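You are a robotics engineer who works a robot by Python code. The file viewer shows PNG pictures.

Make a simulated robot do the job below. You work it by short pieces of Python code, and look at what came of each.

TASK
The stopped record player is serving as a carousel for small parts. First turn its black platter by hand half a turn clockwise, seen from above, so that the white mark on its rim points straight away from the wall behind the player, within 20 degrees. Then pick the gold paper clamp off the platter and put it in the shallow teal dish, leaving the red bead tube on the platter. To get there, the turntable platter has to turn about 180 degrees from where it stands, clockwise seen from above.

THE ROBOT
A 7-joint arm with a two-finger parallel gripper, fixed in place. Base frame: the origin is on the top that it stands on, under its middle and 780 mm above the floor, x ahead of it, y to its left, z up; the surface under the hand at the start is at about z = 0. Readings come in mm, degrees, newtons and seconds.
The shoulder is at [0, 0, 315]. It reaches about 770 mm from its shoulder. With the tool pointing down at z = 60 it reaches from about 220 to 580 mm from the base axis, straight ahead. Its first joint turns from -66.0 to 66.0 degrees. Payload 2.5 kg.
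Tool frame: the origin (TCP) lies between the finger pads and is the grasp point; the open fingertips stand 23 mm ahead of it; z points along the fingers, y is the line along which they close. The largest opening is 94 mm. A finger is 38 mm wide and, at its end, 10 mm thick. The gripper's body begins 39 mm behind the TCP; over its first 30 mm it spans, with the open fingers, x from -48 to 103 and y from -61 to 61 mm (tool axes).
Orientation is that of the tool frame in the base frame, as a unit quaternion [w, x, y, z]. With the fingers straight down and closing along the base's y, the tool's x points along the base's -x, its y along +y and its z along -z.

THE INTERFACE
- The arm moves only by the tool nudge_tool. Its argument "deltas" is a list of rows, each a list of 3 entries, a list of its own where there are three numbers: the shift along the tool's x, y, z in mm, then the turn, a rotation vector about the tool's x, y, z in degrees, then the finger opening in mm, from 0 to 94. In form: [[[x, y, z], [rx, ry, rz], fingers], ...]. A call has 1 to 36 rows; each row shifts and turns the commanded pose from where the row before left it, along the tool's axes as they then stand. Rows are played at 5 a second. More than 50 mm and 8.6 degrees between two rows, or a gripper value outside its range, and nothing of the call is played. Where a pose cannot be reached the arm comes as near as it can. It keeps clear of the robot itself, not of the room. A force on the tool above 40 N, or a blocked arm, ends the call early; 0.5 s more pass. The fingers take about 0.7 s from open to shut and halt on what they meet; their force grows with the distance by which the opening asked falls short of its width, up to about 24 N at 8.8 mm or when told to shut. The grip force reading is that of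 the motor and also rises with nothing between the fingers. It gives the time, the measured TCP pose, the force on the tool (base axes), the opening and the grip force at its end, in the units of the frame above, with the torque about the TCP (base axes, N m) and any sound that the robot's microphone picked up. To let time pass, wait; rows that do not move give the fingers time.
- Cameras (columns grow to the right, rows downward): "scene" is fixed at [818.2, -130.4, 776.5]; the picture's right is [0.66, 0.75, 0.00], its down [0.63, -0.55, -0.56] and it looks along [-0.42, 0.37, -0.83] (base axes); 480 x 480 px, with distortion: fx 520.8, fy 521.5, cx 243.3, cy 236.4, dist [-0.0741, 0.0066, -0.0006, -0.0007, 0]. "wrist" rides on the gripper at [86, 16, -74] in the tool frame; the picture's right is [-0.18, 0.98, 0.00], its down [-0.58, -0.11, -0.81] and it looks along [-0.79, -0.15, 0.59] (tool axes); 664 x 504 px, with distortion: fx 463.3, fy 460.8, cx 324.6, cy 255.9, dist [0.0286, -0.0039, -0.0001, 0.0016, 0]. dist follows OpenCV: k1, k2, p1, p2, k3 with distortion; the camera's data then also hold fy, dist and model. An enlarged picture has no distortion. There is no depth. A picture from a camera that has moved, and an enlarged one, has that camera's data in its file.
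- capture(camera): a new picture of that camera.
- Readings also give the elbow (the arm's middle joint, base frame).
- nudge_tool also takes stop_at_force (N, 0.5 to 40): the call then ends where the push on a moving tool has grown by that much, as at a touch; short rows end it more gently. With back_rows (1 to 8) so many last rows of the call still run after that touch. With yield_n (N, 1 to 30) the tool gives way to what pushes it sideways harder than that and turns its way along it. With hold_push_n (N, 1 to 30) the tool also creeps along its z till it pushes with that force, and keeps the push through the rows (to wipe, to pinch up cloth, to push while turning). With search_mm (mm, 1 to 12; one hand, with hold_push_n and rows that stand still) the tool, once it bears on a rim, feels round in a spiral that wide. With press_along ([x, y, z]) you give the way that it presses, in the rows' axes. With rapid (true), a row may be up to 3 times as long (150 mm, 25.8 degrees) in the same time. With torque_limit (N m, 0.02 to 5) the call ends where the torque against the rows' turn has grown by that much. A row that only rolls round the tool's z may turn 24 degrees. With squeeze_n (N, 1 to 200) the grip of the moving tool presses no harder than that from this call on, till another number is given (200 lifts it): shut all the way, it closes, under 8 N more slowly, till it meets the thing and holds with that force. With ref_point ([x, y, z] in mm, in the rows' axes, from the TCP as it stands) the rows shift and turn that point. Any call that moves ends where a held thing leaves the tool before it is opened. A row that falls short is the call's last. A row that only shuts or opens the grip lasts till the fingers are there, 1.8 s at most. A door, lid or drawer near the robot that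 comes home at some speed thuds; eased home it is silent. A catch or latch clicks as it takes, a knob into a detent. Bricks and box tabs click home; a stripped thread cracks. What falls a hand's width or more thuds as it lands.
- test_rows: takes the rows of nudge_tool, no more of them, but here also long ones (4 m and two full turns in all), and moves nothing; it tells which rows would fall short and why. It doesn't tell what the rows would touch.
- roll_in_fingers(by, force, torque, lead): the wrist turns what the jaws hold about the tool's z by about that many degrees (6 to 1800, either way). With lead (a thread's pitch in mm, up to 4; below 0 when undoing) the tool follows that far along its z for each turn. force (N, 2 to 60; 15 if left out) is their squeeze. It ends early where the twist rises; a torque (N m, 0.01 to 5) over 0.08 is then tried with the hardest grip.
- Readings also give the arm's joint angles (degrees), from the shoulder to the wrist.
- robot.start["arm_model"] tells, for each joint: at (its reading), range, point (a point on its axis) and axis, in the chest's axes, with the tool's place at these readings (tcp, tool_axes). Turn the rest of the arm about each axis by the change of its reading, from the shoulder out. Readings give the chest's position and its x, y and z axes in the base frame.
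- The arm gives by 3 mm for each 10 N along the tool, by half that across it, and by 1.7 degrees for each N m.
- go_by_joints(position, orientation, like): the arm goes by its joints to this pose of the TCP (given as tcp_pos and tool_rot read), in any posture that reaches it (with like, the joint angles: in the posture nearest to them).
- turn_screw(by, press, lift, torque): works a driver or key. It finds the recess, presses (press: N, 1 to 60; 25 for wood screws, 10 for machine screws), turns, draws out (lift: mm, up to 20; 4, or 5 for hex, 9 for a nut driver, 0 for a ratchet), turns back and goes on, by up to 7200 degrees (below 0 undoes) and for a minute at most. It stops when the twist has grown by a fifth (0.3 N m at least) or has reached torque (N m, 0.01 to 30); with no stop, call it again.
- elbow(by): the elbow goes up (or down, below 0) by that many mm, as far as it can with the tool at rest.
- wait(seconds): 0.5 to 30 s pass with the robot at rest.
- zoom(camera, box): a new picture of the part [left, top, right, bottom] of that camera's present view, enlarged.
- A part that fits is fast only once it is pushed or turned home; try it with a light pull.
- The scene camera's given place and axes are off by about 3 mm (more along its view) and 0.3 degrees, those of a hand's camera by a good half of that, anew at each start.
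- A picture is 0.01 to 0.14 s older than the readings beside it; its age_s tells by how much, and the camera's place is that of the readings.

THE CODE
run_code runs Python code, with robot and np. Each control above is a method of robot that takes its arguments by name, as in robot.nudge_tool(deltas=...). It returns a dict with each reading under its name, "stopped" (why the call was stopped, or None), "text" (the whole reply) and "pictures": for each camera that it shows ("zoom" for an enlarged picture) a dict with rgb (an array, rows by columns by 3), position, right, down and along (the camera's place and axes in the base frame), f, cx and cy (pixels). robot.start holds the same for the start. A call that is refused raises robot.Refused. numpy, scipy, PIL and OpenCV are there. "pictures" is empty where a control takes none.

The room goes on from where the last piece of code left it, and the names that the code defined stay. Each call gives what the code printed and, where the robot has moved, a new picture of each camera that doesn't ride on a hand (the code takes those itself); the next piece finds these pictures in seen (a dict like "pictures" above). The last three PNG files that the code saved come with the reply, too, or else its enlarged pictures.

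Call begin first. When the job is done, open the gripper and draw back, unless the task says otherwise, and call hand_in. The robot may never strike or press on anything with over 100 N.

Request:
begin()

```text
The code runs in /workdir/runs/start0.
time: 0.0
tcp_pos: [224.5, 163.3, 280.9]
tool_rot: [0.0, 0.0, 1.0, 0.0]
force: [1.1, 0.2, -0.2]
ft_torque: [0.02, 0.0, -0.02]
opening: 93.9
finger_force: 0.1
joint angles: [-34.8, -0.4, 1.4, 128.6, 0.0, 51.8, 36.3]
elbow: [19.3, 15.5, 617.3]
chest position: [0.1, -0.2, 314.3]
chest axes: [[1.0, -0.0004, 0.0], [0.0004, 1.0, 0.0], [0.0, 0.0, 1.0]]
at 0 s; pictures: scene
```

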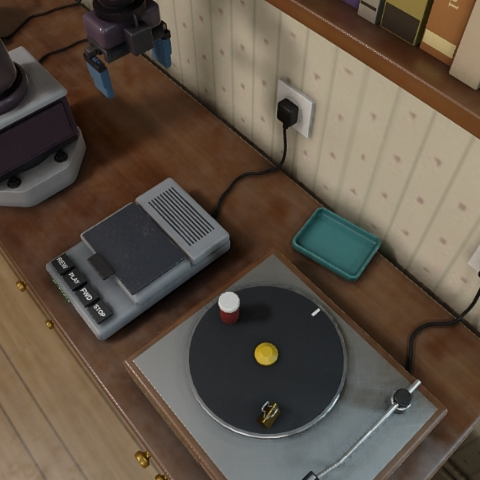

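```python
import json
from PIL import Image
print(robot.start.keys())
print(robot.start['arm_model'])
print(robot.start['text'])
for k,v in robot.start['pictures'].items():
    print(k,{a:b for a,b in v.items() if a!='rgb'})
z=robot.zoom(camera='scene',box=[160,250,380,470])
print(z['text'])
print({a:b for a,b in z['pictures']['zoom'].items() if a!='rgb'}, z['pictures']['zoom']['rgb'].shape)
Image.fromarray(z['pictures']['zoom']['rgb']).save('z1.png')
w=robot.capture(camera='wrist')
print({a:b for a,b in w['pictures']['wrist'].items() if a!='rgb'})
Image.fromarray(w['pictures']['wrist']['rgb']).save('w1.png')
```

```text
dict_keys(['stopped', 'text', 'time', 'tcp_pos', 'tool_rot', 'force', 'ft_torque', 'opening', 'finger_force', 'joint angles', 'elbow', 'chest position', 'chest axes', 'pictures', 'arm_model'])
{'at': [-34.84, -0.44, 1.42, 128.59, 0.0, 51.82, 36.27], 'range': [[-64.0, 64.0], [-84.0, 118.0], [-147.0, 147.0], [2.0, 147.0], [-164.0, 164.0], [-115.0, 115.0], [-172.0, 172.0]], 'point': [[0.0, 0.0, -115.0], [0.0, 0.0, 0.0], [-0.6, -0.4, 90.0], [20.2, 14.9, 300.2], [94.7, 69.5, 262.4], [224.1, 164.4, 136.4], [224.1, 164.4, 72.4]], 'axis': [[0.0, 0.0, -1.0], [-0.5713, 0.8208, 0.0], [-0.0062, -0.0043, 1.0], [-0.5914, 0.8064, -0.0002], [0.6342, 0.4649, -0.6178], [-0.5913, 0.8064, -0.0001], [0.0004, 0.0001, -1.0]], 'slides': [False, False, False, False, False, False, False], 'tcp': [224.1, 164.4, -34.6], 'tool_axes': [[-1.0, 0.0004, -0.0004], [0.0004, 1.0, 0.0001], [0.0004, 0.0001, -1.0]]}
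time: 0.0
tcp_pos: [224.5, 163.3, 280.9]
tool_rot: [0.0, 0.0, 1.0, 0.0]
force: [1.1, 0.2, -0.2]
ft_torque: [0.02, 0.0, -0.02]
opening: 93.9
finger_force: 0.1
joint angles: [-34.8, -0.4, 1.4, 128.6, 0.0, 51.8, 36.3]
elbow: [19.3, 15.5, 617.3]
chest position: [0.1, -0.2, 314.3]
chest axes: [[1.0, -0.0004, 0.0], [0.0004, 1.0, 0.0], [0.0, 0.0, 1.0]]
scene {'position': array([ 818.2, -130.4,  776.5]), 'right': array([0.6569, 0.754 , 0.    ]), 'down': array([ 0.6267, -0.546 , -0.556 ]), 'along': array([-0.4192,  0.3652, -0.8312]), 'f': 520.8, 'cx': 243.3, 'cy': 236.4, 'fy': 521.5, 'dist': array([-0.0741,  0.0066, -0.0006, -0.0007,  0.    ]), 'model': 'radial', 'age_s': 0.038}
wrist {'position': array([136.4, 180.8, 354.5]), 'right': array([1.848e-01, 9.828e-01, 3.000e-04]), 'down': array([ 0.5812, -0.1095,  0.8063]), 'along': array([ 0.7924, -0.149 , -0.5914]), 'f': 463.3, 'cx': 324.6, 'cy': 255.9, 'fy': 460.8, 'dist': array([ 0.0286, -0.0039, -0.0001,  0.0016,  0.    ]), 'model': 'radial', 'age_s': 0.025}
2.13 times; it has an f, cx and cy of its own
{'position': array([ 818.2, -130.4,  776.5]), 'right': array([0.6569, 0.754 , 0.    ]), 'down': array([ 0.6267, -0.546 , -0.556 ]), 'along': array([-0.4192,  0.3652, -0.8312]), 'f': 1111.4, 'cx': 181.1, 'cy': -29.1, 'age_s': 0.038} (480, 480, 3)
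{'position': array([136.4, 180.8, 354.5]), 'right': array([1.848e-01, 9.828e-01, 3.000e-04]), 'down': array([ 0.5812, -0.1095,  0.8063]), 'along': array([ 0.7924, -0.149 , -0.5914]), 'f': 463.3, 'cx': 324.6, 'cy': 255.9, 'fy': 460.8, 'dist': array([ 0.0286, -0.0039, -0.0001,  0.0016,  0.    ]), 'model': 'radial', 'age_s': 0.025}
at 0 s; pictures: z1.png, w1.png
```

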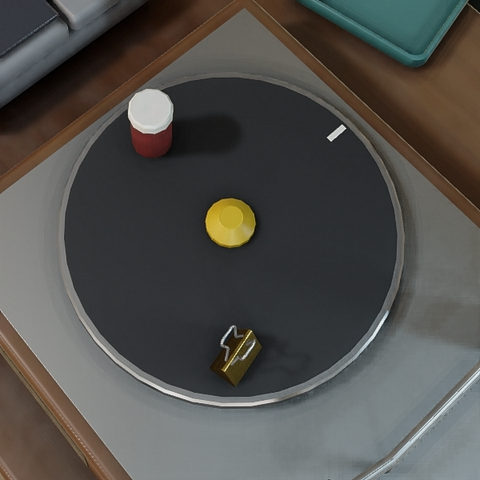

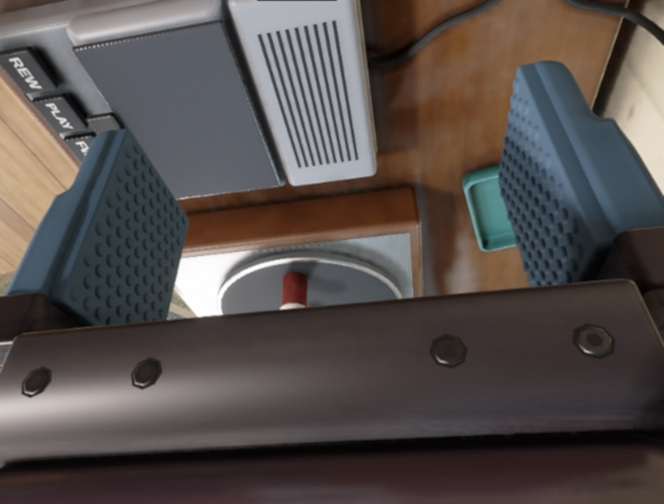

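```python
import cv2
from scipy.spatial.transform import Rotation as Rot
np.set_printoptions(precision=1,suppress=True)
def ray(cam,u,v):
    f=cam['f'];fy=cam.get('fy',f)
    if 'dist' in cam:
        K=np.array([[f,0,cam['cx']],[0,fy,cam['cy']],[0,0,1.]])
        x,y=cv2.undistortPoints(np.array([[[u,v]]],float),K,np.array(cam['dist'],float))[0,0]
    else:
        x=(u-cam['cx'])/f;y=(v-cam['cy'])/fy
    d=x*np.array(cam['right'])+y*np.array(cam['down'])+np.array(cam['along'])
    return np.array(cam['position'],float),d/np.linalg.norm(d)
def onz(cam,u,v,z):
    p,d=ray(cam,u,v);return p+d*(z-p[2])/d[2]
def proj(cam,P):
    P=np.array(P,float)-cam['position']
    x=P@cam['right'];y=P@cam['down'];zz=P@cam['along']
    x=x/zz;y=y/zz
    if 'dist' in cam:
        k1,k2,p1,p2,k3=cam['dist'];r2=x*x+y*y
        s=1+k1*r2+k2*r2*r2+k3*r2**3
        x,y=x*s+2*p1*x*y+p2*(r2+2*x*x),y*s+p1*(r2+2*y*y)+2*p2*x*y
    return np.stack([cam['cx']+cam['f']*x,cam['cy']+cam.get('fy',cam['f'])*y],-1)
def tri(*obs):
    A=np.zeros((3,3));b=np.zeros(3);R=[]
    for cam,u,v in obs:
        p,d=ray(cam,u,v);M=np.eye(3)-np.outer(d,d);A+=M;b+=M@p;R.append((p,M))
    X=np.linalg.solve(A,b)
    return X,[round(float(np.linalg.norm(M@(X-p))),1) for p,M in R]
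S0=robot.start['pictures']['scene'];Z0=z['pictures']['zoom'];W0=w['pictures']['wrist']
print('tube base',tri((Z0,152,142),(W0,295,278)))
print('player corner',tri((S0,274,254),(W0,416,189)))
for h in (40,60,80,100):
    print(h,'centre',onz(Z0,231,228,h),'mark',onz(Z0,337,132,h),'clamp',onz(Z0,236,360,h),'tube',onz(Z0,152,142,h),'L',onz(Z0,60,235,h),'R',onz(Z0,404,240,h))
print('dish',[onz(S0,u,v,15) for u,v in [(321,208),(381,241),(356,279),(292,244)]])
print('wall',[onz(S0,u,v,0) for u,v in [(170,78),(280,170),(400,268),(470,326)]])
Image.fromarray(S0['rgb']).resize((1200,1200),Image.LANCZOS).save('s.png')
```

```text
tube base (array([555.3,  69.9,  68.7]), [1.6, 1.6])
player corner (array([496. , 214.5,  15.3]), [5.1, 5.1])
40 centre [630.4  78.9  40. ] mark [627.4 186.1  40. ] clamp [698.1  21.3  40. ] tube [545.1  79.6  40. ] L [556.8 -13.2  40. ] R [714.7 162.6  40. ]
60 centre [635.5  73.2  60. ] mark [632.6 177.5  60. ] clamp [701.3  17.2  60. ] tube [552.5  73.9  60. ] L [563.9 -16.4  60. ] R [717.5 154.6  60. ]
80 centre [640.6  67.5  80. ] mark [637.8 168.9  80. ] clamp [704.6  13.1  80. ] tube [560.   68.2  80. ] L [571.  -19.6  80. ] R [720.3 146.7  80. ]
100 centre [645.7  61.8 100. ] mark [642.9 160.3 100. ] clamp [707.8   8.9 100. ] tube [567.4  62.5 100. ] L [578.1 -22.7 100. ] R [723.1 138.7 100. ]
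dish [array([480.5, 352.4,  15. ]), array([600.6, 380.4,  15. ]), array([622.8, 290.2,  15. ]), array([501.9, 257.7,  15. ])]
wall [array([ -8.9, 369.3,   0. ]), array([355.8, 368. ,   0. ]), array([655.1, 372.6,   0. ]), array([802.8, 374.5,   0. ])]
at 0 s; pictures: s.png
```

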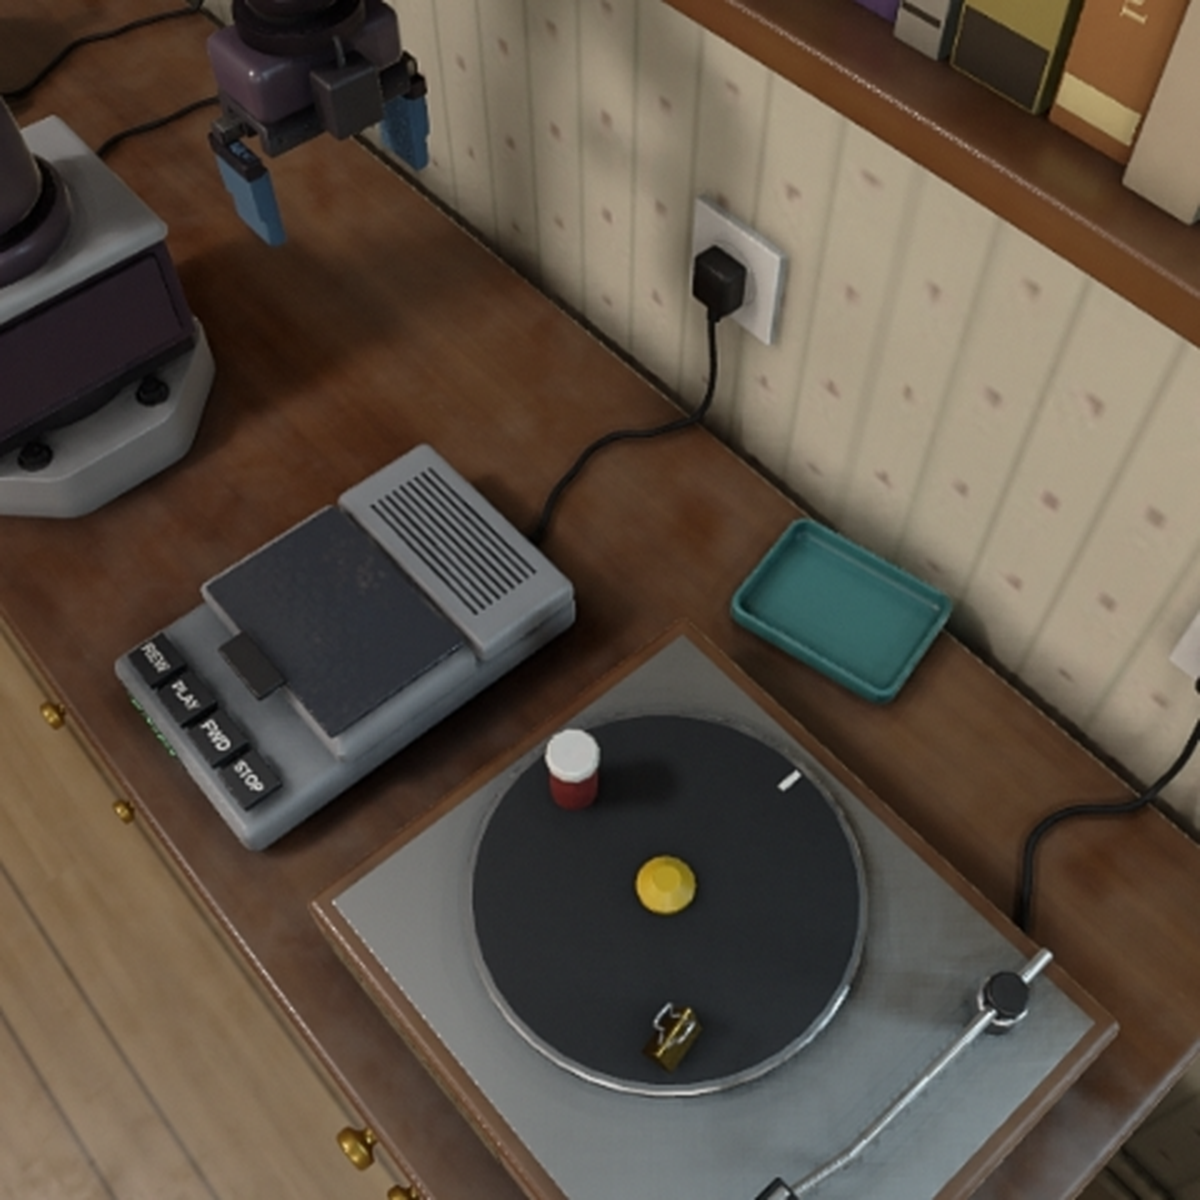

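```python
def Rq(q): return Rot.from_quat([q[1],q[2],q[3],q[0]])
def qR(R):
    q=R.as_quat();return [float(q[3]),float(q[0]),float(q[1]),float(q[2])]
DOWN=Rq([0,0,1,0])
st={'r':robot.start,'open':94}
def cur():
    r=st['r'];return np.array(r['tcp_pos'],float),Rq(r['tool_rot'])
def mkrows(wps,start=None,step=30,astep=6):
    p,R=start if start is not None else cur()
    rows=[]
    for (p1,R1,o) in wps:
        p1=np.array(p1,float)
        rv=(R.inv()*R1).as_rotvec()
        n=max(1,int(np.ceil(np.linalg.norm(p1-p)/step)),int(np.ceil(np.degrees(np.linalg.norm(rv))/astep)))
        dp=(p1-p)/n
        for i in range(n):
            rows.append([[float(a) for a in R.inv().apply(dp)],[float(a) for a in np.degrees(rv/n)],float(o)])
            R=R*Rot.from_rotvec(rv/n)
        p=p1;R=R1
    return rows
def show(r):
    R=Rq(r['tool_rot'])
    print('t',r['time'],'pos',r['tcp_pos'],'z-axis',np.round(R.apply([0,0,1]),3).tolist(),'x-axis',np.round(R.apply([1,0,0]),3).tolist(),'F',r['force'],'T',r['ft_torque'],'open',r['opening'],'ff',r['finger_force'],'stopped',r['stopped'])
    print('   joints',r['joint angles'],'elbow',r['elbow'], {k:v for k,v in r.items() if 'sound' in k or 'heard' in k})
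def go(wps,step=30,astep=6,start=None,**kw):
    rows=mkrows(wps,start=start,step=step,astep=astep)
    r=robot.nudge_tool(deltas=rows,**kw);st['r']=r;show(r);return r
def ori(yaw=0,tilt=0,roll=0):
    # yaw: heading about base z; tilt: fingers lean outward along heading; roll: about tool z
    return Rot.from_euler('z',yaw,degrees=True)*Rot.from_euler('y',-tilt,degrees=True)*DOWN*Rot.from_euler('z',roll,degrees=True)
def wrist(name,scale=1.5):
    c=robot.capture(camera='wrist')['pictures']['wrist']
    im=Image.fromarray(c['rgb']);im.resize((int(im.width*scale),int(im.height*scale)),Image.LANCZOS).save(name);return c
def zoom(cam,box,name,scale=2):
    c=robot.zoom(camera=cam,box=box)['pictures']['zoom']
    im=Image.fromarray(c['rgb']);im.resize((int(im.width*scale),int(im.height*scale)),Image.LANCZOS).save(name);return c
print(ori(0,20).apply([0,0,1]))
for h in (250,300,400,500): print(h,onz(S0,265,0,h),onz(S0,478,138,h))
print(robot.test_rows(deltas=mkrows([([470,70,240],DOWN,94)]))['text'])
r=go([([470,70,240],DOWN,94)])
print(r['text'])
W1=wrist('w1.png')
```

```text
[ 0.3  0.  -0.9]
250 [196.3 462.9 250. ] [645.3 462.9 250. ]
300 [255.4 406.6 300. ] [661.7 406.6 300. ]
400 [373.5 293.9 400. ] [694.6 293.9 400. ]
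500 [491.6 181.2 500. ] [727.4 181.2 500. ]
every row is in reach
t 2.3 pos [470.3, 71.1, 240.6] z-axis [-0.002, 0.002, -1.0] x-axis [-1.0, 0.002, 0.002] F [0.1, 0.4, -0.5] T [-0.01, 0.01, 0.02] open 93.9 ff 0.1 stopped None
   joints [-12.8, 37.1, -6.3, 83.0, 4.4, 60.2, 5.6] elbow [198.9, 41.3, 540.8] {}
time: 2.3
tcp_pos: [470.3, 71.1, 240.6]
tool_rot: [-0.001, 0.001, 1.0, 0.001]
force: [0.1, 0.4, -0.5]
ft_torque: [-0.01, 0.01, 0.02]
opening: 93.9
finger_force: 0.1
joint angles: [-12.8, 37.1, -6.3, 83.0, 4.4, 60.2, 5.6]
elbow: [198.9, 41.3, 540.8]
joints allow a turn about the tool's z of: [200.0, -210.0]
chest position: [0.1, -0.2, 314.3]
chest axes: [[1.0, 0.0, 0.0], [0.0, 1.0, 0.0], [0.0, 0.0, 1.0]]
at 2 s; pictures: scene, w1.png
```

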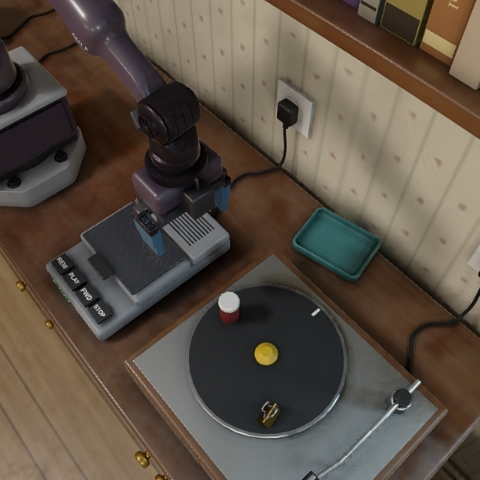

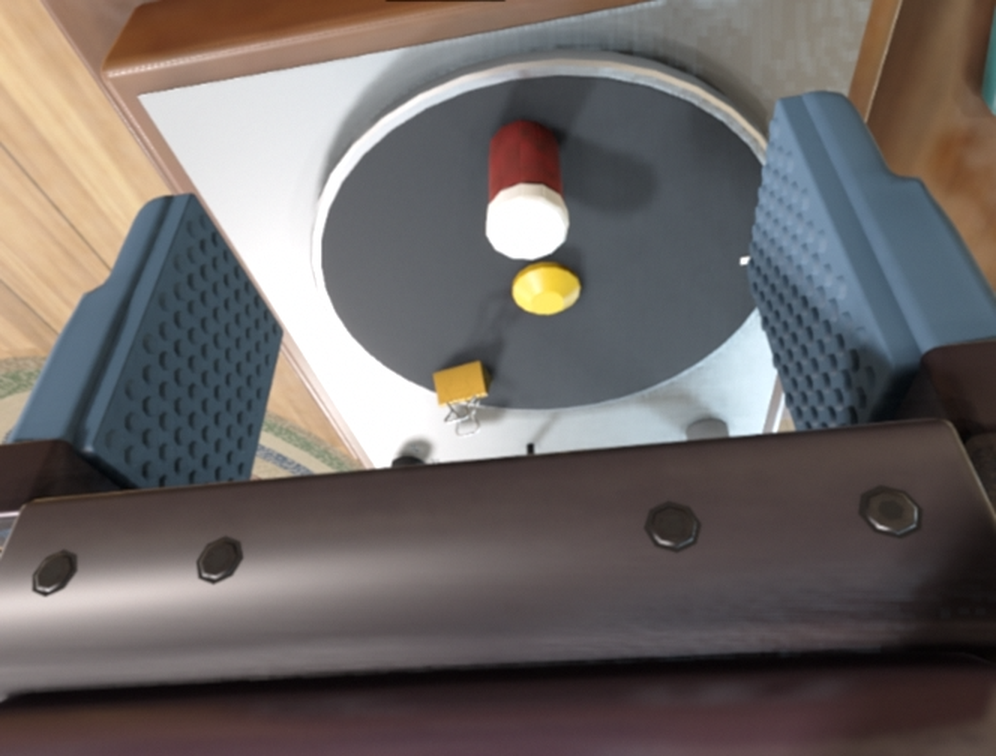

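```python
s=1.5
def w_(u,v): return ((u+.5)/s-.5,(v+.5)/s-.5)
print('knob top',tri((Z0,231,215),(W1,*w_(547,296))))
print('tube top',tri((Z0,151,107),(W1,*w_(527,226))))
print('mark inner',tri((Z0,329,138),(W1,*w_(741,262))))
print('corner of grey',tri((S0,333/2.5,902/2.5),(W1,*w_(138,95))))
Zc=zoom('scene',[235,380,305,450],'zc.png',1.5)
Wc=zoom('wrist',[260,215,360,305],'wc.png',1.2)
Zd=zoom('scene',[270,180,400,310],'zd.png',1.5)
```

```text
knob top (array([633.3,  71.9,  78.9]), [2.0, 2.0])
tube top (array([554. ,  71.5, 117.9]), [1.6, 1.6])
mark inner (array([635.1, 163.9,  71.3]), [1.2, 1.2])
corner of grey (array([512.1, -77. ,  56.2]), [1.8, 1.8])
at 2 s; pictures: zc.png, wc.png, zd.png
```

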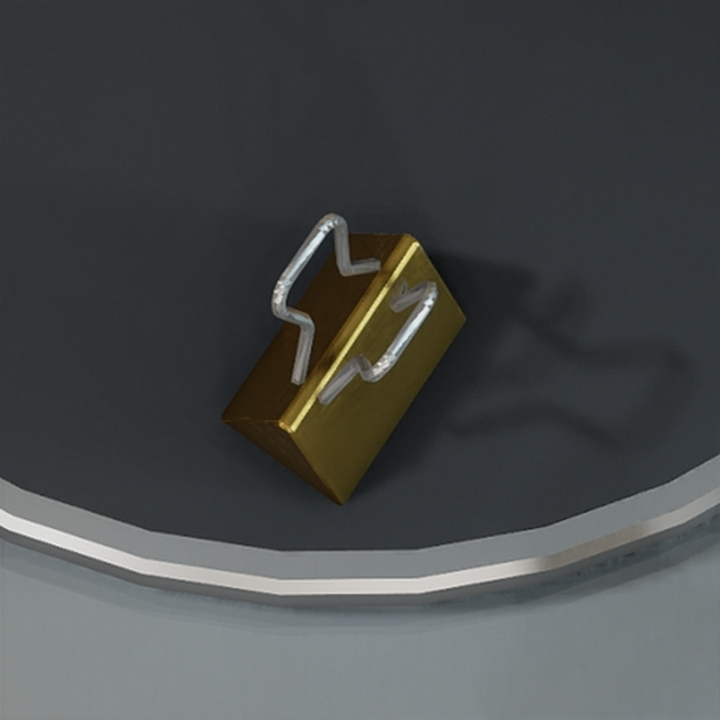

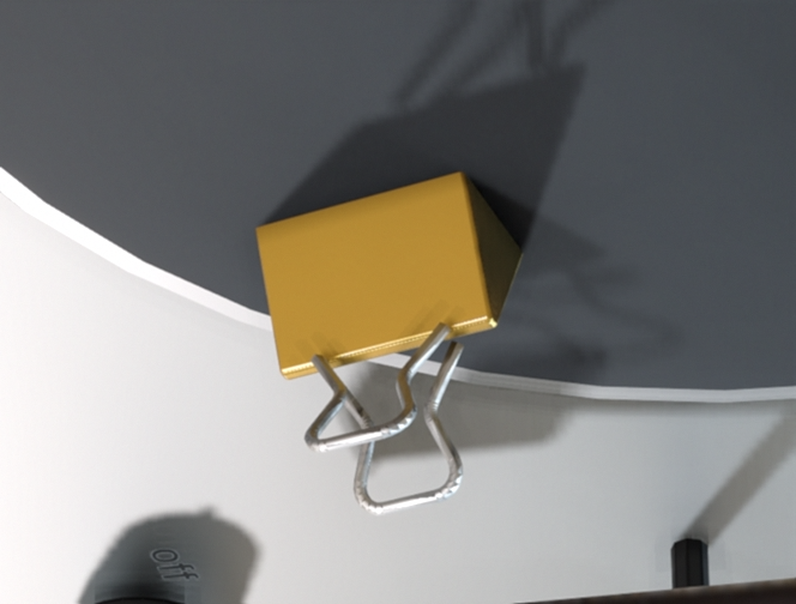

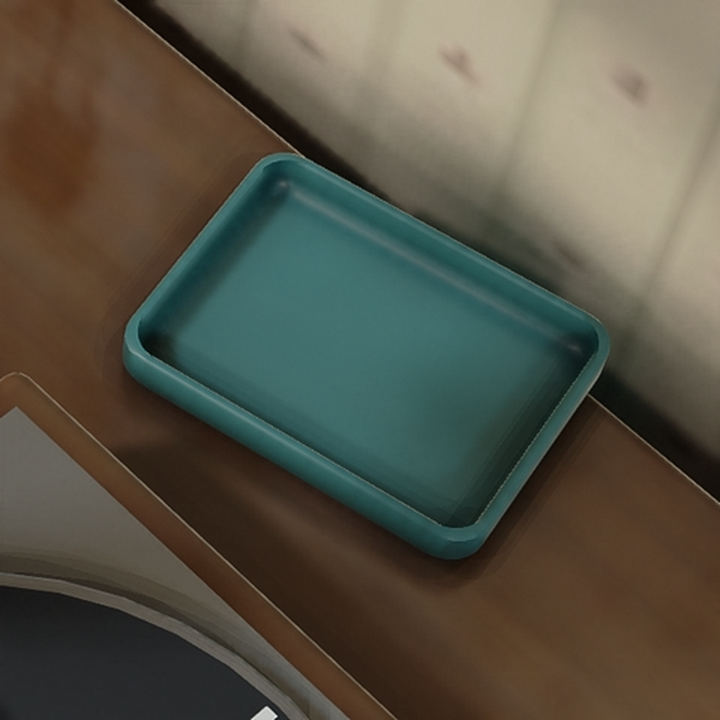

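```python
from scipy.optimize import least_squares
def fitc(P):
    f=lambda a:np.hypot(P[:,0]-a[0],P[:,1]-a[1])-a[2]
    r=least_squares(f,[P[:,0].mean(),P[:,1].mean(),110],loss='soft_l1',f_scale=0.7);return r.x,np.median(abs(r.fun))
def edgepts(cam,c,zz,r0=98,r1=125,angs=range(0,360,4)):
    g=cv2.GaussianBlur(cam['rgb'].astype(np.float32).mean(2),(0,0),0.8);out=[]
    for a in angs:
        rr=np.arange(r0,r1,0.2);P=np.stack([c[0]+rr*np.cos(np.radians(a)),c[1]+rr*np.sin(np.radians(a)),0*rr+zz],1)
        uv=proj(cam,P).astype(np.float32)
        v=cv2.remap(g,uv[None,:,0],uv[None,:,1],cv2.INTER_LINEAR)[0]
        idx=np.where(v>v[:10].mean()+18)[0]
        if len(idx): out.append(uv[idx[0]])
    return np.array(out)
e0=edgepts(Z0,(637,70),71);e1=edgepts(W1,(637,70),71,angs=list(range(120,310,4))+list(range(340,410,4)))
for h in (66,69,72,75):
    print(h,fitc(np.array([onz(Z0,*p,h) for p in e0])),fitc(np.array([onz(W1,*p,h) for p in e1])))
print('clamp corners',[onz(Zc,u/1.5,v/1.5,71) for u,v in [(221,420),(341,505),(467,320)]])
print('clamp corners w',[onz(Wc,u/1.2,v/1.2,71) for u,v in [(257,228),(463,172),(523,252)]])
print('ridge',tri((Zc,287/1.5,428/1.5),(Wc,283/1.2,378/1.2)),tri((Zc,412/1.5,238/1.5),(Wc,497/1.2,326/1.2)))
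print('handle',tri((Zc,303/1.5,258/1.5),(Wc,360/1.2,437/1.2)),tri((Zc,408/1.5,332/1.5),(Wc,412/1.2,502/1.2)))
C=np.array([637,70.])
for tilt in (0,10,15,20,25):
    res=[]
    for a in (270,255,240,210,180,150,120,105,90):
        tip=np.array([C[0]+85*np.cos(np.radians(a)),C[1]+85*np.sin(np.radians(a)),71])
        R=ori(np.degrees(np.arctan2(tip[1],tip[0])),tilt)
        p=tip-R.apply([0,0,23])+[0,0,0]
        t=robot.test_rows(deltas=mkrows([(p,R,0)],step=1000,astep=100))['text']
        res.append((a,'ok' if 'every row' in t else 'NO'))
    print(tilt,res)
print(t)
```

```text
66 (array([634.1,  73.2, 110.5]), np.float64(0.08934429745741568)) (array([637.5,  69.8, 110.7]), np.float64(0.21716293851678614))
69 (array([634.9,  72.4, 110. ]), np.float64(0.08897096942153837)) (array([634.4,  70. , 109.4]), np.float64(0.2147919087690724))
72 (array([635.7,  71.5, 109.5]), np.float64(0.08859759097835251)) (array([631.4,  70.2, 108.1]), np.float64(0.2124173768507447))
75 (array([636.5,  70.7, 109.1]), np.float64(0.0882241666127257)) (array([628.3,  70.5, 106.7]), np.float64(0.2100392825836721))
clamp corners [array([696.2,  -1.1,  71. ]), array([714.5,   3.6,  71. ]), array([708.1,  32.3,  71. ])]
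clamp corners w [array([693.2,  -2.9,  71. ]), array([686.7,  25.8,  71. ]), array([704.8,  30.2,  71. ])]
ridge (array([704.9,   0.1,  87.6]), [1.6, 1.6]) (array([698. ,  29.1,  87.8]), [1.1, 1.1])
handle (array([693.8,  12.8, 105.4]), [1.1, 1.1]) (array([709.3,  16.3, 105.7]), [1.4, 1.4])
0 [(270, 'NO'), (255, 'NO'), (240, 'ok'), (210, 'ok'), (180, 'ok'), (150, 'ok'), (120, 'NO'), (105, 'NO'), (90, 'NO')]
10 [(270, 'NO'), (255, 'ok'), (240, 'ok'), (210, 'ok'), (180, 'ok'), (150, 'ok'), (120, 'ok'), (105, 'NO'), (90, 'NO')]
15 [(270, 'ok'), (255, 'ok'), (240, 'ok'), (210, 'ok'), (180, 'ok'), (150, 'ok'), (120, 'ok'), (105, 'ok'), (90, 'NO')]
20 [(270, 'ok'), (255, 'ok'), (240, 'ok'), (210, 'ok'), (180, 'ok'), (150, 'ok'), (120, 'ok'), (105, 'ok'), (90, 'ok')]
25 [(270, 'ok'), (255, 'ok'), (240, 'ok'), (210, 'ok'), (180, 'ok'), (150, 'ok'), (120, 'ok'), (105, 'ok'), (90, 'ok')]
every row is in reach
at 2 s; pictures: scene
```

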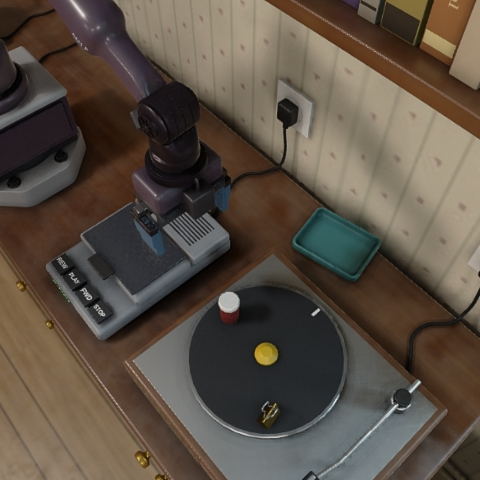

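```python
C=np.array([634.5,71.]);ZP=69
R1=ori(6,12)
TIP=np.array([15,0,23.])
def tcp_for(a,r,h,R=R1):
    return np.array([C[0]+r*np.cos(np.radians(a)),C[1]+r*np.sin(np.radians(a)),ZP+h])-R.apply(TIP)
wps=[(tcp_for(245,88,110),R1,0),(tcp_for(245,88,25),R1,0)]+[(tcp_for(a,88,0),R1,0) for a in range(245,114,-10)]
print(robot.test_rows(deltas=mkrows(wps,step=200,astep=30))['text'])
r=go([(tcp_for(245,88,110),R1,0)],step=20)
r=go([(tcp_for(245,88,25),R1,0)],step=12)
W2=wrist('w1.png')
Z2=zoom('scene',[120,230,380,490-10],'z1.png',2)
```

```text
every row is in reach
t 4.6 pos [606.7, -8.1, 203.4] z-axis [0.21, 0.024, -0.977] x-axis [-0.971, -0.108, -0.211] F [-0.2, 0.3, 0.5] T [-0.04, -0.01, 0.0] open 0.0 ff 18.4 stopped None
   joints [-0.3, 61.7, -3.7, 45.5, 5.4, 61.0, -9.4] elbow [272.0, -0.9, 435.3] {}
t 6.4 pos [607.8, -9.9, 119.8] z-axis [0.208, 0.02, -0.978] x-axis [-0.973, -0.096, -0.209] F [-1.0, -0.3, -0.5] T [-0.01, 0.02, 0.01] open 0.0 ff 19.0 stopped None
   joints [0.1, 69.9, -3.3, 45.9, 5.6, 52.4, -9.5] elbow [291.4, 0.5, 393.5] {}
at 6 s; pictures: scene, w1.png, z1.png
```

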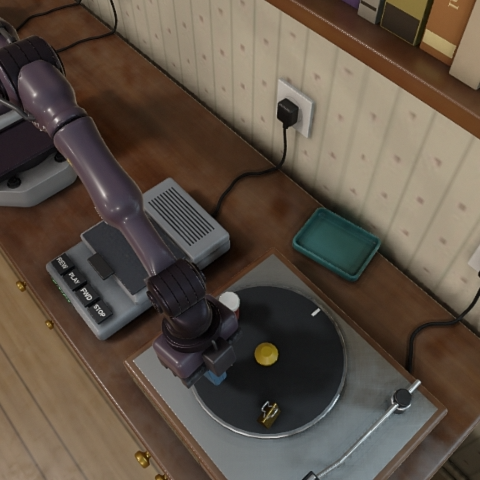

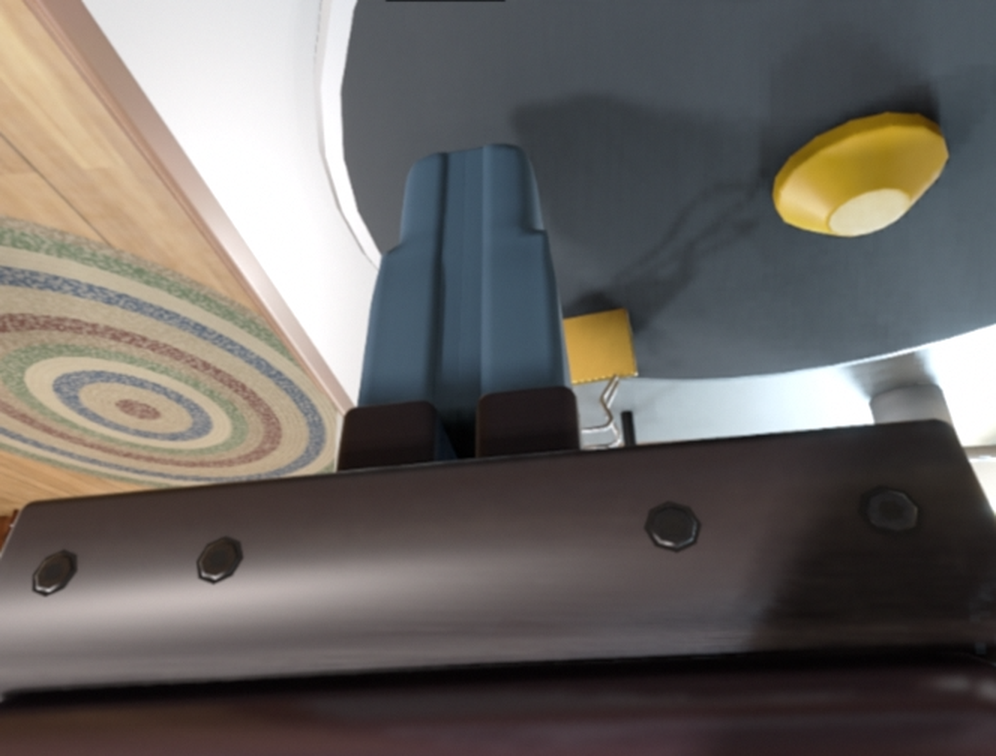

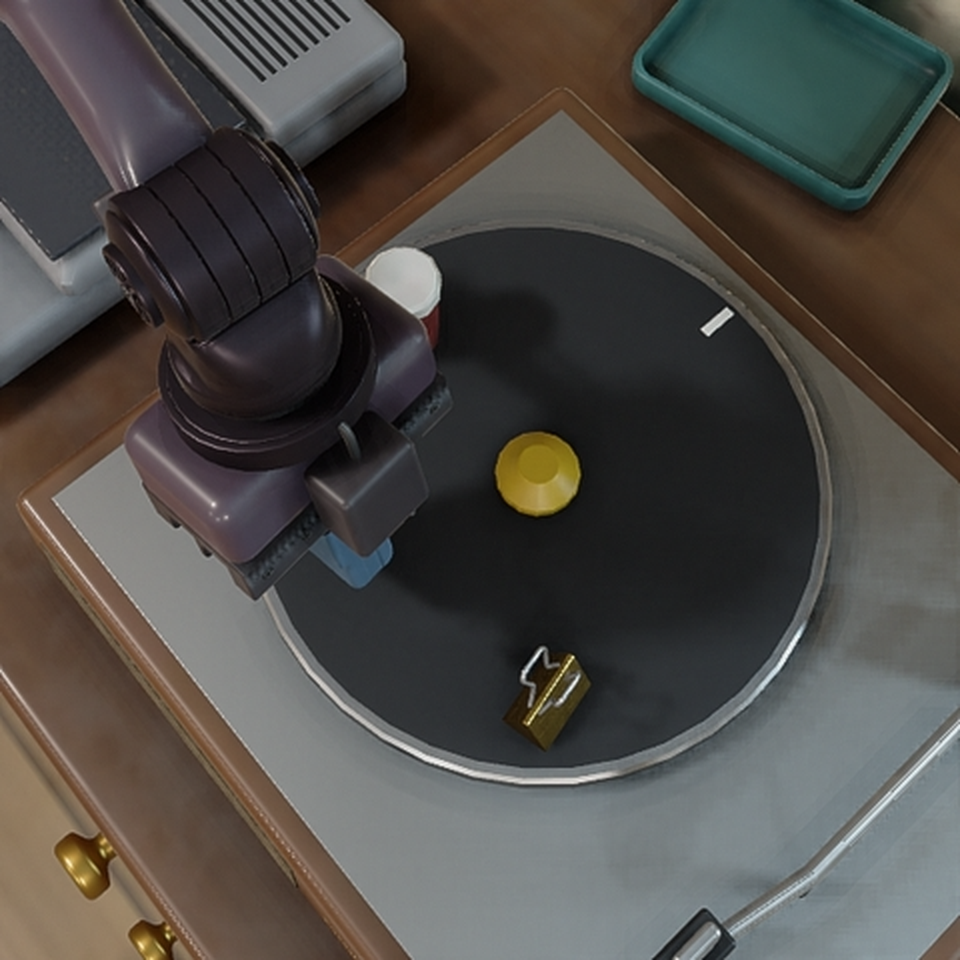

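```python
r=go([(tcp_for(245,88,8),R1,0)],step=6)
r=go([(tcp_for(245,88,-6),R1,0)],step=1,stop_at_force=2.5)
print(r['text'])
r=robot.wait(seconds=0.5);st['r']=r;show(r)
p,R=cur();print('tip',p+R.apply(TIP))
W2=wrist('w1.png')
```

```text
t 7.4 pos [607.3, -6.7, 101.6] z-axis [0.206, 0.023, -0.978] x-axis [-0.973, -0.106, -0.207] F [-0.1, 0.3, -0.4] T [0.01, 0.02, 0.01] open 0.0 ff 18.6 stopped None
   joints [-0.2, 71.5, -3.1, 46.1, 5.6, 50.6, -9.8] elbow [292.3, -2.6, 382.5] {}
t 9.6 pos [607.8, -8.2, 98.4] z-axis [0.206, 0.023, -0.978] x-axis [-0.973, -0.106, -0.207] F [1.0, 0.1, -0.4] T [0.0, -0.02, 0.02] open 0.0 ff 18.7 stopped stopped in row 8: the force on the tool changed by as much as was asked; the commanded pose now lies on the row's line, as far along as the tool got
   joints [-0.1, 72.1, -3.1, 45.8, 5.6, 50.3, -9.9] elbow [294.1, 0.3, 380.7] {}
time: 9.6
tcp_pos: [607.8, -8.2, 98.4]
tool_rot: [0.104, -0.054, 0.993, 0.006]
force: [1.0, 0.1, -0.4]
ft_torque: [0.0, -0.02, 0.02]
opening: 0.0
finger_force: 18.7
joint angles: [-0.1, 72.1, -3.1, 45.8, 5.6, 50.3, -9.9]
elbow: [294.1, 0.3, 380.7]
joints allow a turn about the tool's z of: [200.0, -180.0]
chest position: [0.1, -0.2, 314.3]
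chest axes: [[1.0, 0.0, 0.0], [0.0, 1.0, 0.0], [0.0, 0.0, 1.0]]
stopped in row 8: the force on the tool changed by as much as was asked; the commanded pose now lies on the row's line, as far along as the tool got
t 10.1 pos [607.8, -8.2, 98.4] z-axis [0.208, 0.023, -0.978] x-axis [-0.972, -0.106, -0.209] F [0.5, 0.4, 0.3] T [-0.02, -0.01, 0.02] open 0.0 ff 18.9 stopped None
   joints [-0.1, 72.1, -3.1, 45.8, 5.6, 50.3, -9.9] elbow [294.1, 0.3, 380.7] {}
tip [598.   -9.3  72.8]
at 10 s; pictures: scene, w1.png
```

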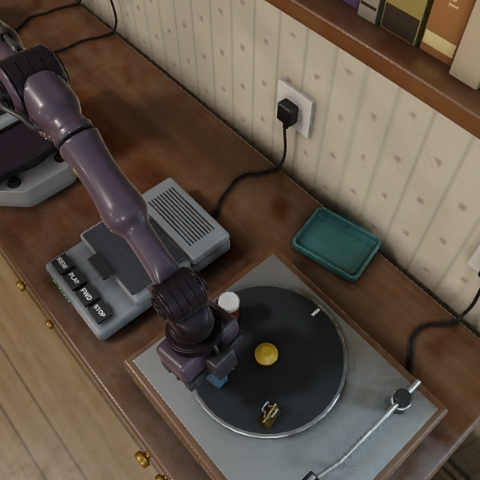

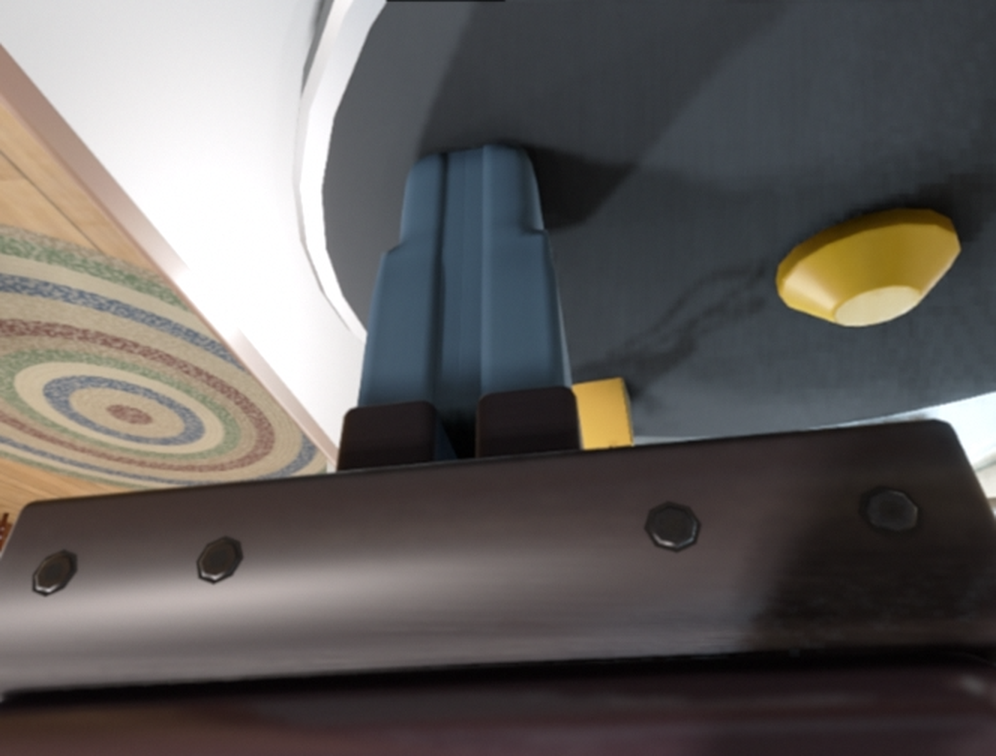

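```python
def arc_rows(a0,a1,r=88,da=2.5,R=R1,pre=0,post=2):
    n=int(np.ceil(abs(a1-a0)/da));A=np.radians(np.linspace(a0,a1,n+1))
    P=np.stack([r*np.cos(A),r*np.sin(A),0*A],1)
    zero=[[0,0,0],[0,0,0],0]
    return [zero]*pre+[[[float(x) for x in R.inv().apply(d)],[0,0,0],0] for d in np.diff(P,axis=0)]+[zero]*post
def tipinfo():
    p,R=cur();t=p+R.apply(TIP);d=t[:2]-C
    print('tip',t,'r',round(np.hypot(*d),1),'ang',round(np.degrees(np.arctan2(d[1],d[0]))%360,1))
def mark(cam):
    # white mark: brightest blob in ring r 93..106
    A=np.arange(0,360,0.5);g=cam['rgb'].astype(np.float32).min(2);tot=[]
    for rr in np.arange(96,104.1,2):
        P=np.stack([C[0]+1+rr*np.cos(np.radians(A)),C[1]+0.5+rr*np.sin(np.radians(A)),0*A+71.5],1)
        uv=proj(cam,P).astype(np.float32);tot.append(cv2.remap(g,uv[None,:,0],uv[None,:,1],cv2.INTER_LINEAR)[0])
    v=np.min(tot,0);b=A[v>0.7*v.max()];return b.tolist(),float(v.max())
print(mark(Z0))
r=robot.nudge_tool(deltas=[[[0,0,0],[0,0,0],0]]*5,hold_push_n=4);st['r']=r;show(r);tipinfo()
r=robot.nudge_tool(deltas=arc_rows(245,215),hold_push_n=4);st['r']=r;show(r);tipinfo()
print(r['text'])
Z2=zoom('scene',[120,220,380,480],'z1.png',2);print(mark(Z2))
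```

```text
([89.0, 89.5, 90.0, 90.5, 91.0, 163.0, 163.5, 164.0, 164.5, 165.0, 165.5, 166.0, 166.5, 167.0, 167.5, 168.0, 168.5, 169.0, 169.5, 170.0, 170.5, 171.0, 171.5, 172.0, 172.5, 173.0, 173.5, 174.0, 174.5, 175.0, 175.5, 176.0, 176.5, 177.0, 177.5, 178.0, 178.5, 179.0, 179.5, 180.0, 180.5], 203.345703125)
t 11.2 pos [608.3, -8.5, 98.4] z-axis [0.208, 0.023, -0.978] x-axis [-0.972, -0.106, -0.209] F [-1.3, -0.3, 2.9] T [-0.04, 0.08, 0.04] open 0.0 ff 18.6 stopped None
   joints [-0.1, 72.2, -3.1, 45.6, 5.5, 50.4, -9.8] elbow [294.1, 0.3, 380.7] {}
tip [598.5  -9.6  72.8] r 88.2 ang 245.9
t 14.2 pos [574.7, 23.3, 97.7] z-axis [0.212, 0.023, -0.977] x-axis [-0.971, -0.104, -0.213] F [1.7, 0.5, 3.7] T [0.01, 0.0, -0.01] open 0.0 ff 18.6 stopped None
   joints [-3.6, 63.7, -3.2, 63.1, 5.6, 41.0, -7.5] elbow [281.0, 17.6, 420.1] {}
tip [565.   22.3  72. ] r 84.9 ang 215.0
time: 14.2
tcp_pos: [574.7, 23.3, 97.7]
tool_rot: [0.107, -0.053, 0.993, 0.006]
force: [1.7, 0.5, 3.7]
mean force: [1.27, 0.84, 4.82]
ft_torque: [0.01, 0.0, -0.01]
opening: 0.0
finger_force: 18.6
joint angles: [-3.6, 63.7, -3.2, 63.1, 5.6, 41.0, -7.5]
elbow: [281.0, 17.6, 420.1]
joints allow a turn about the tool's z of: [200.0, -190.0]
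chest position: [0.1, -0.2, 314.3]
chest axes: [[1.0, 0.0, 0.0001], [0.0, 1.0, 0.0], [-0.0001, 0.0, 1.0]]
([60.0, 60.5, 61.0, 61.5, 62.0, 139.5, 140.0, 140.5, 141.0, 141.5, 142.0, 142.5], 195.791015625)
at 14 s; pictures: scene, z1.png
```

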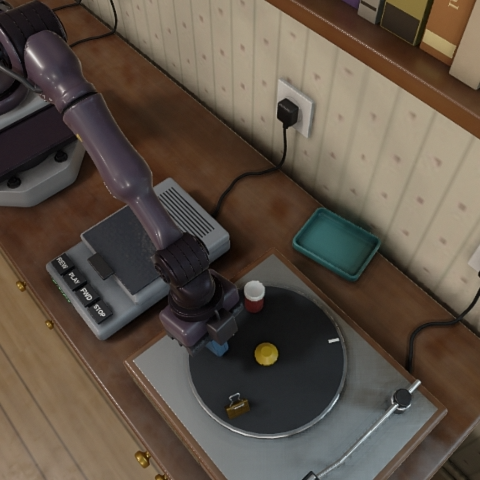

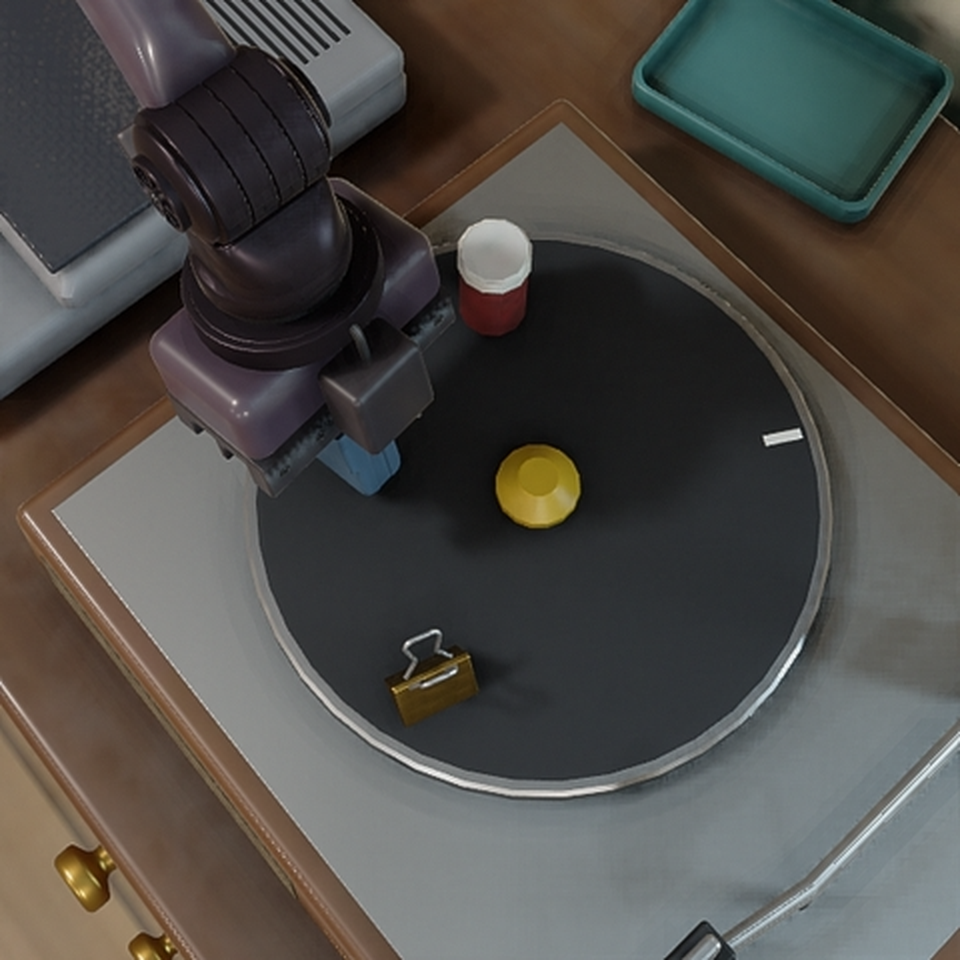

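```python
r=robot.nudge_tool(deltas=arc_rows(215,170,r=86),hold_push_n=4);st['r']=r;show(r);tipinfo();print(r.get('mean force'))
Z2=zoom('scene',[120,220,380,480],'z1.png',2);print(mark(Z2))
```

```text
t 18.4 pos [557.3, 85.7, 98.2] z-axis [0.21, 0.019, -0.978] x-axis [-0.972, -0.106, -0.211] F [0.3, 0.3, 3.9] T [-0.01, 0.08, 0.0] open 0.0 ff 18.5 stopped None
   joints [-11.5, 62.1, -4.7, 66.6, 5.3, 39.4, -0.2] elbow [272.0, 52.9, 427.9] {}
tip [547.6  84.6  72.6] r 88.0 ang 171.1
[0.47, -0.03, 4.79]
([18.0, 18.5, 19.0, 19.5, 20.0, 104.5, 105.0, 105.5, 106.0, 117.0], 202.3203125)
at 18 s; pictures: scene, z1.png
```

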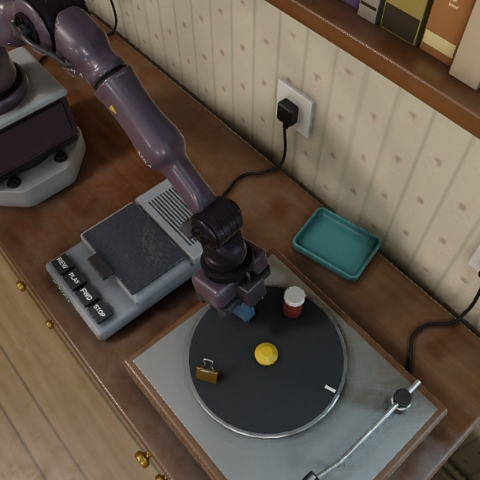

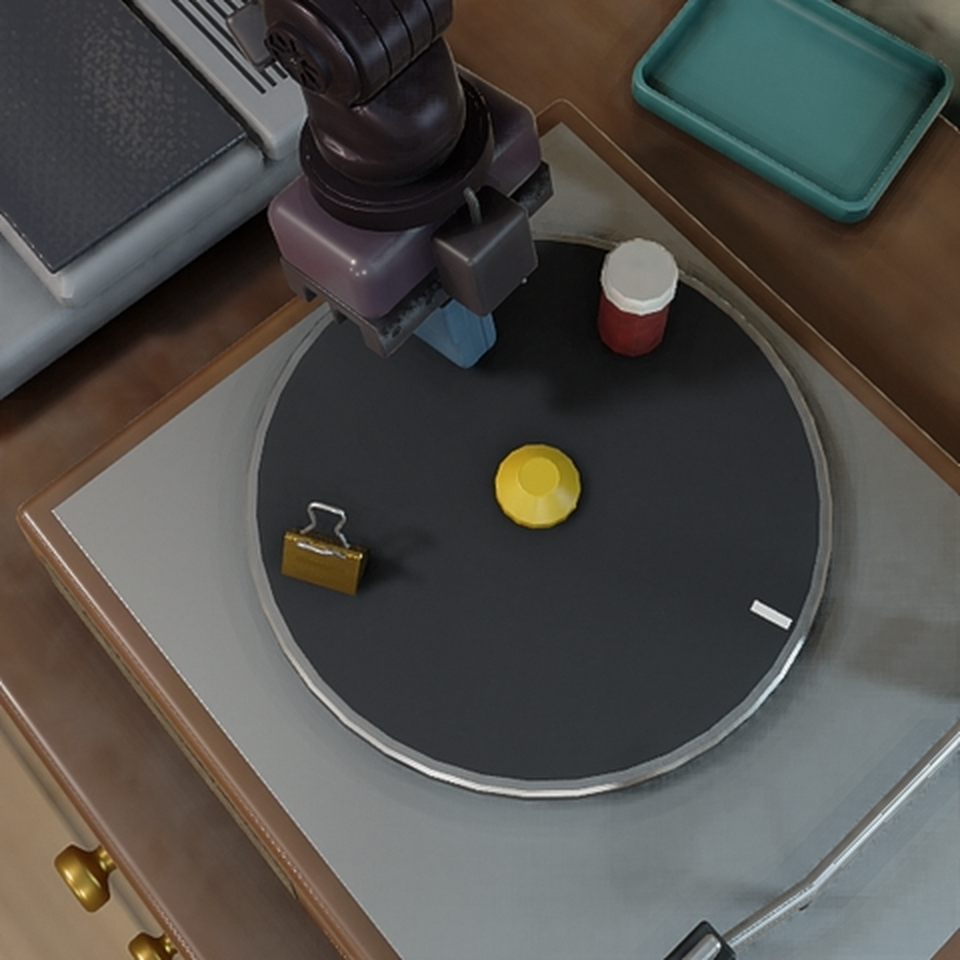

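```python
r=robot.nudge_tool(deltas=arc_rows(171,121,r=87,post=3),hold_push_n=4);st['r']=r;show(r);tipinfo();print(r.get('mean force'))
Z2=zoom('scene',[120,220,380,480],'z1.png',2);print(mark(Z2))
p,R=cur()
r=go([(p+[0,0,6],R,0)],step=2)
p,R=cur()
r=go([(p+[0,0,75],R1,0)],step=12)
Z2=zoom('scene',[120,220,380,480],'z2.png',2);print(mark(Z2))
```

```text
t 23.2 pos [598.8, 148.3, 99.5] z-axis [0.208, 0.021, -0.978] x-axis [-0.972, -0.106, -0.209] F [-0.2, 0.2, 3.5] T [0.04, 0.05, -0.05] open 0.0 ff 18.8 stopped None
   joints [-16.3, 75.3, -6.0, 39.2, 4.8, 53.7, 6.7] elbow [289.4, 80.7, 363.4] {}
tip [589.  147.2  73.9] r 88.7 ang 120.8
[-0.5, 1.04, 3.58]
([65.5, 66.0, 66.5, 67.0, 67.5, 68.0, 68.5, 69.0, 69.5, 70.0, 70.5, 71.0, 71.5, 72.0, 72.5, 73.0, 73.5, 74.0, 74.5, 75.0, 75.5, 76.0, 76.5, 77.0, 77.5, 78.0, 78.5, 79.0, 79.5, 330.5, 331.0, 331.5, 332.0], 208.984375)
t 24.1 pos [596.4, 146.5, 103.5] z-axis [0.21, 0.021, -0.977] x-axis [-0.972, -0.106, -0.211] F [0.4, -1.1, 0.1] T [0.01, 0.05, -0.03] open 0.0 ff 17.9 stopped None
   joints [-16.3, 74.6, -6.0, 39.9, 4.8, 53.7, 6.7] elbow [283.6, 82.0, 368.6] {}
t 25.8 pos [598.5, 144.2, 181.0] z-axis [0.203, 0.012, -0.979] x-axis [-0.974, -0.097, -0.203] F [0.5, 0.4, 0.6] T [-0.01, -0.03, -0.02] open 0.0 ff 18.0 stopped None
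   joints [-16.4, 67.1, -6.4, 39.6, 4.2, 61.9, 7.2] elbow [277.1, 79.5, 405.8] {}
([65.5, 66.0, 66.5, 67.0, 67.5, 68.0, 68.5, 69.0, 69.5, 70.0, 70.5, 71.0, 71.5, 72.0, 72.5, 73.0, 73.5, 74.0, 74.5, 75.0, 75.5, 76.0, 76.5, 77.0, 77.5, 78.0, 78.5, 79.0, 79.5, 80.0, 330.5, 331.0, 331.5, 332.0, 332.5], 203.8203125)
at 26 s; pictures: scene, z1.png, z2.png
```

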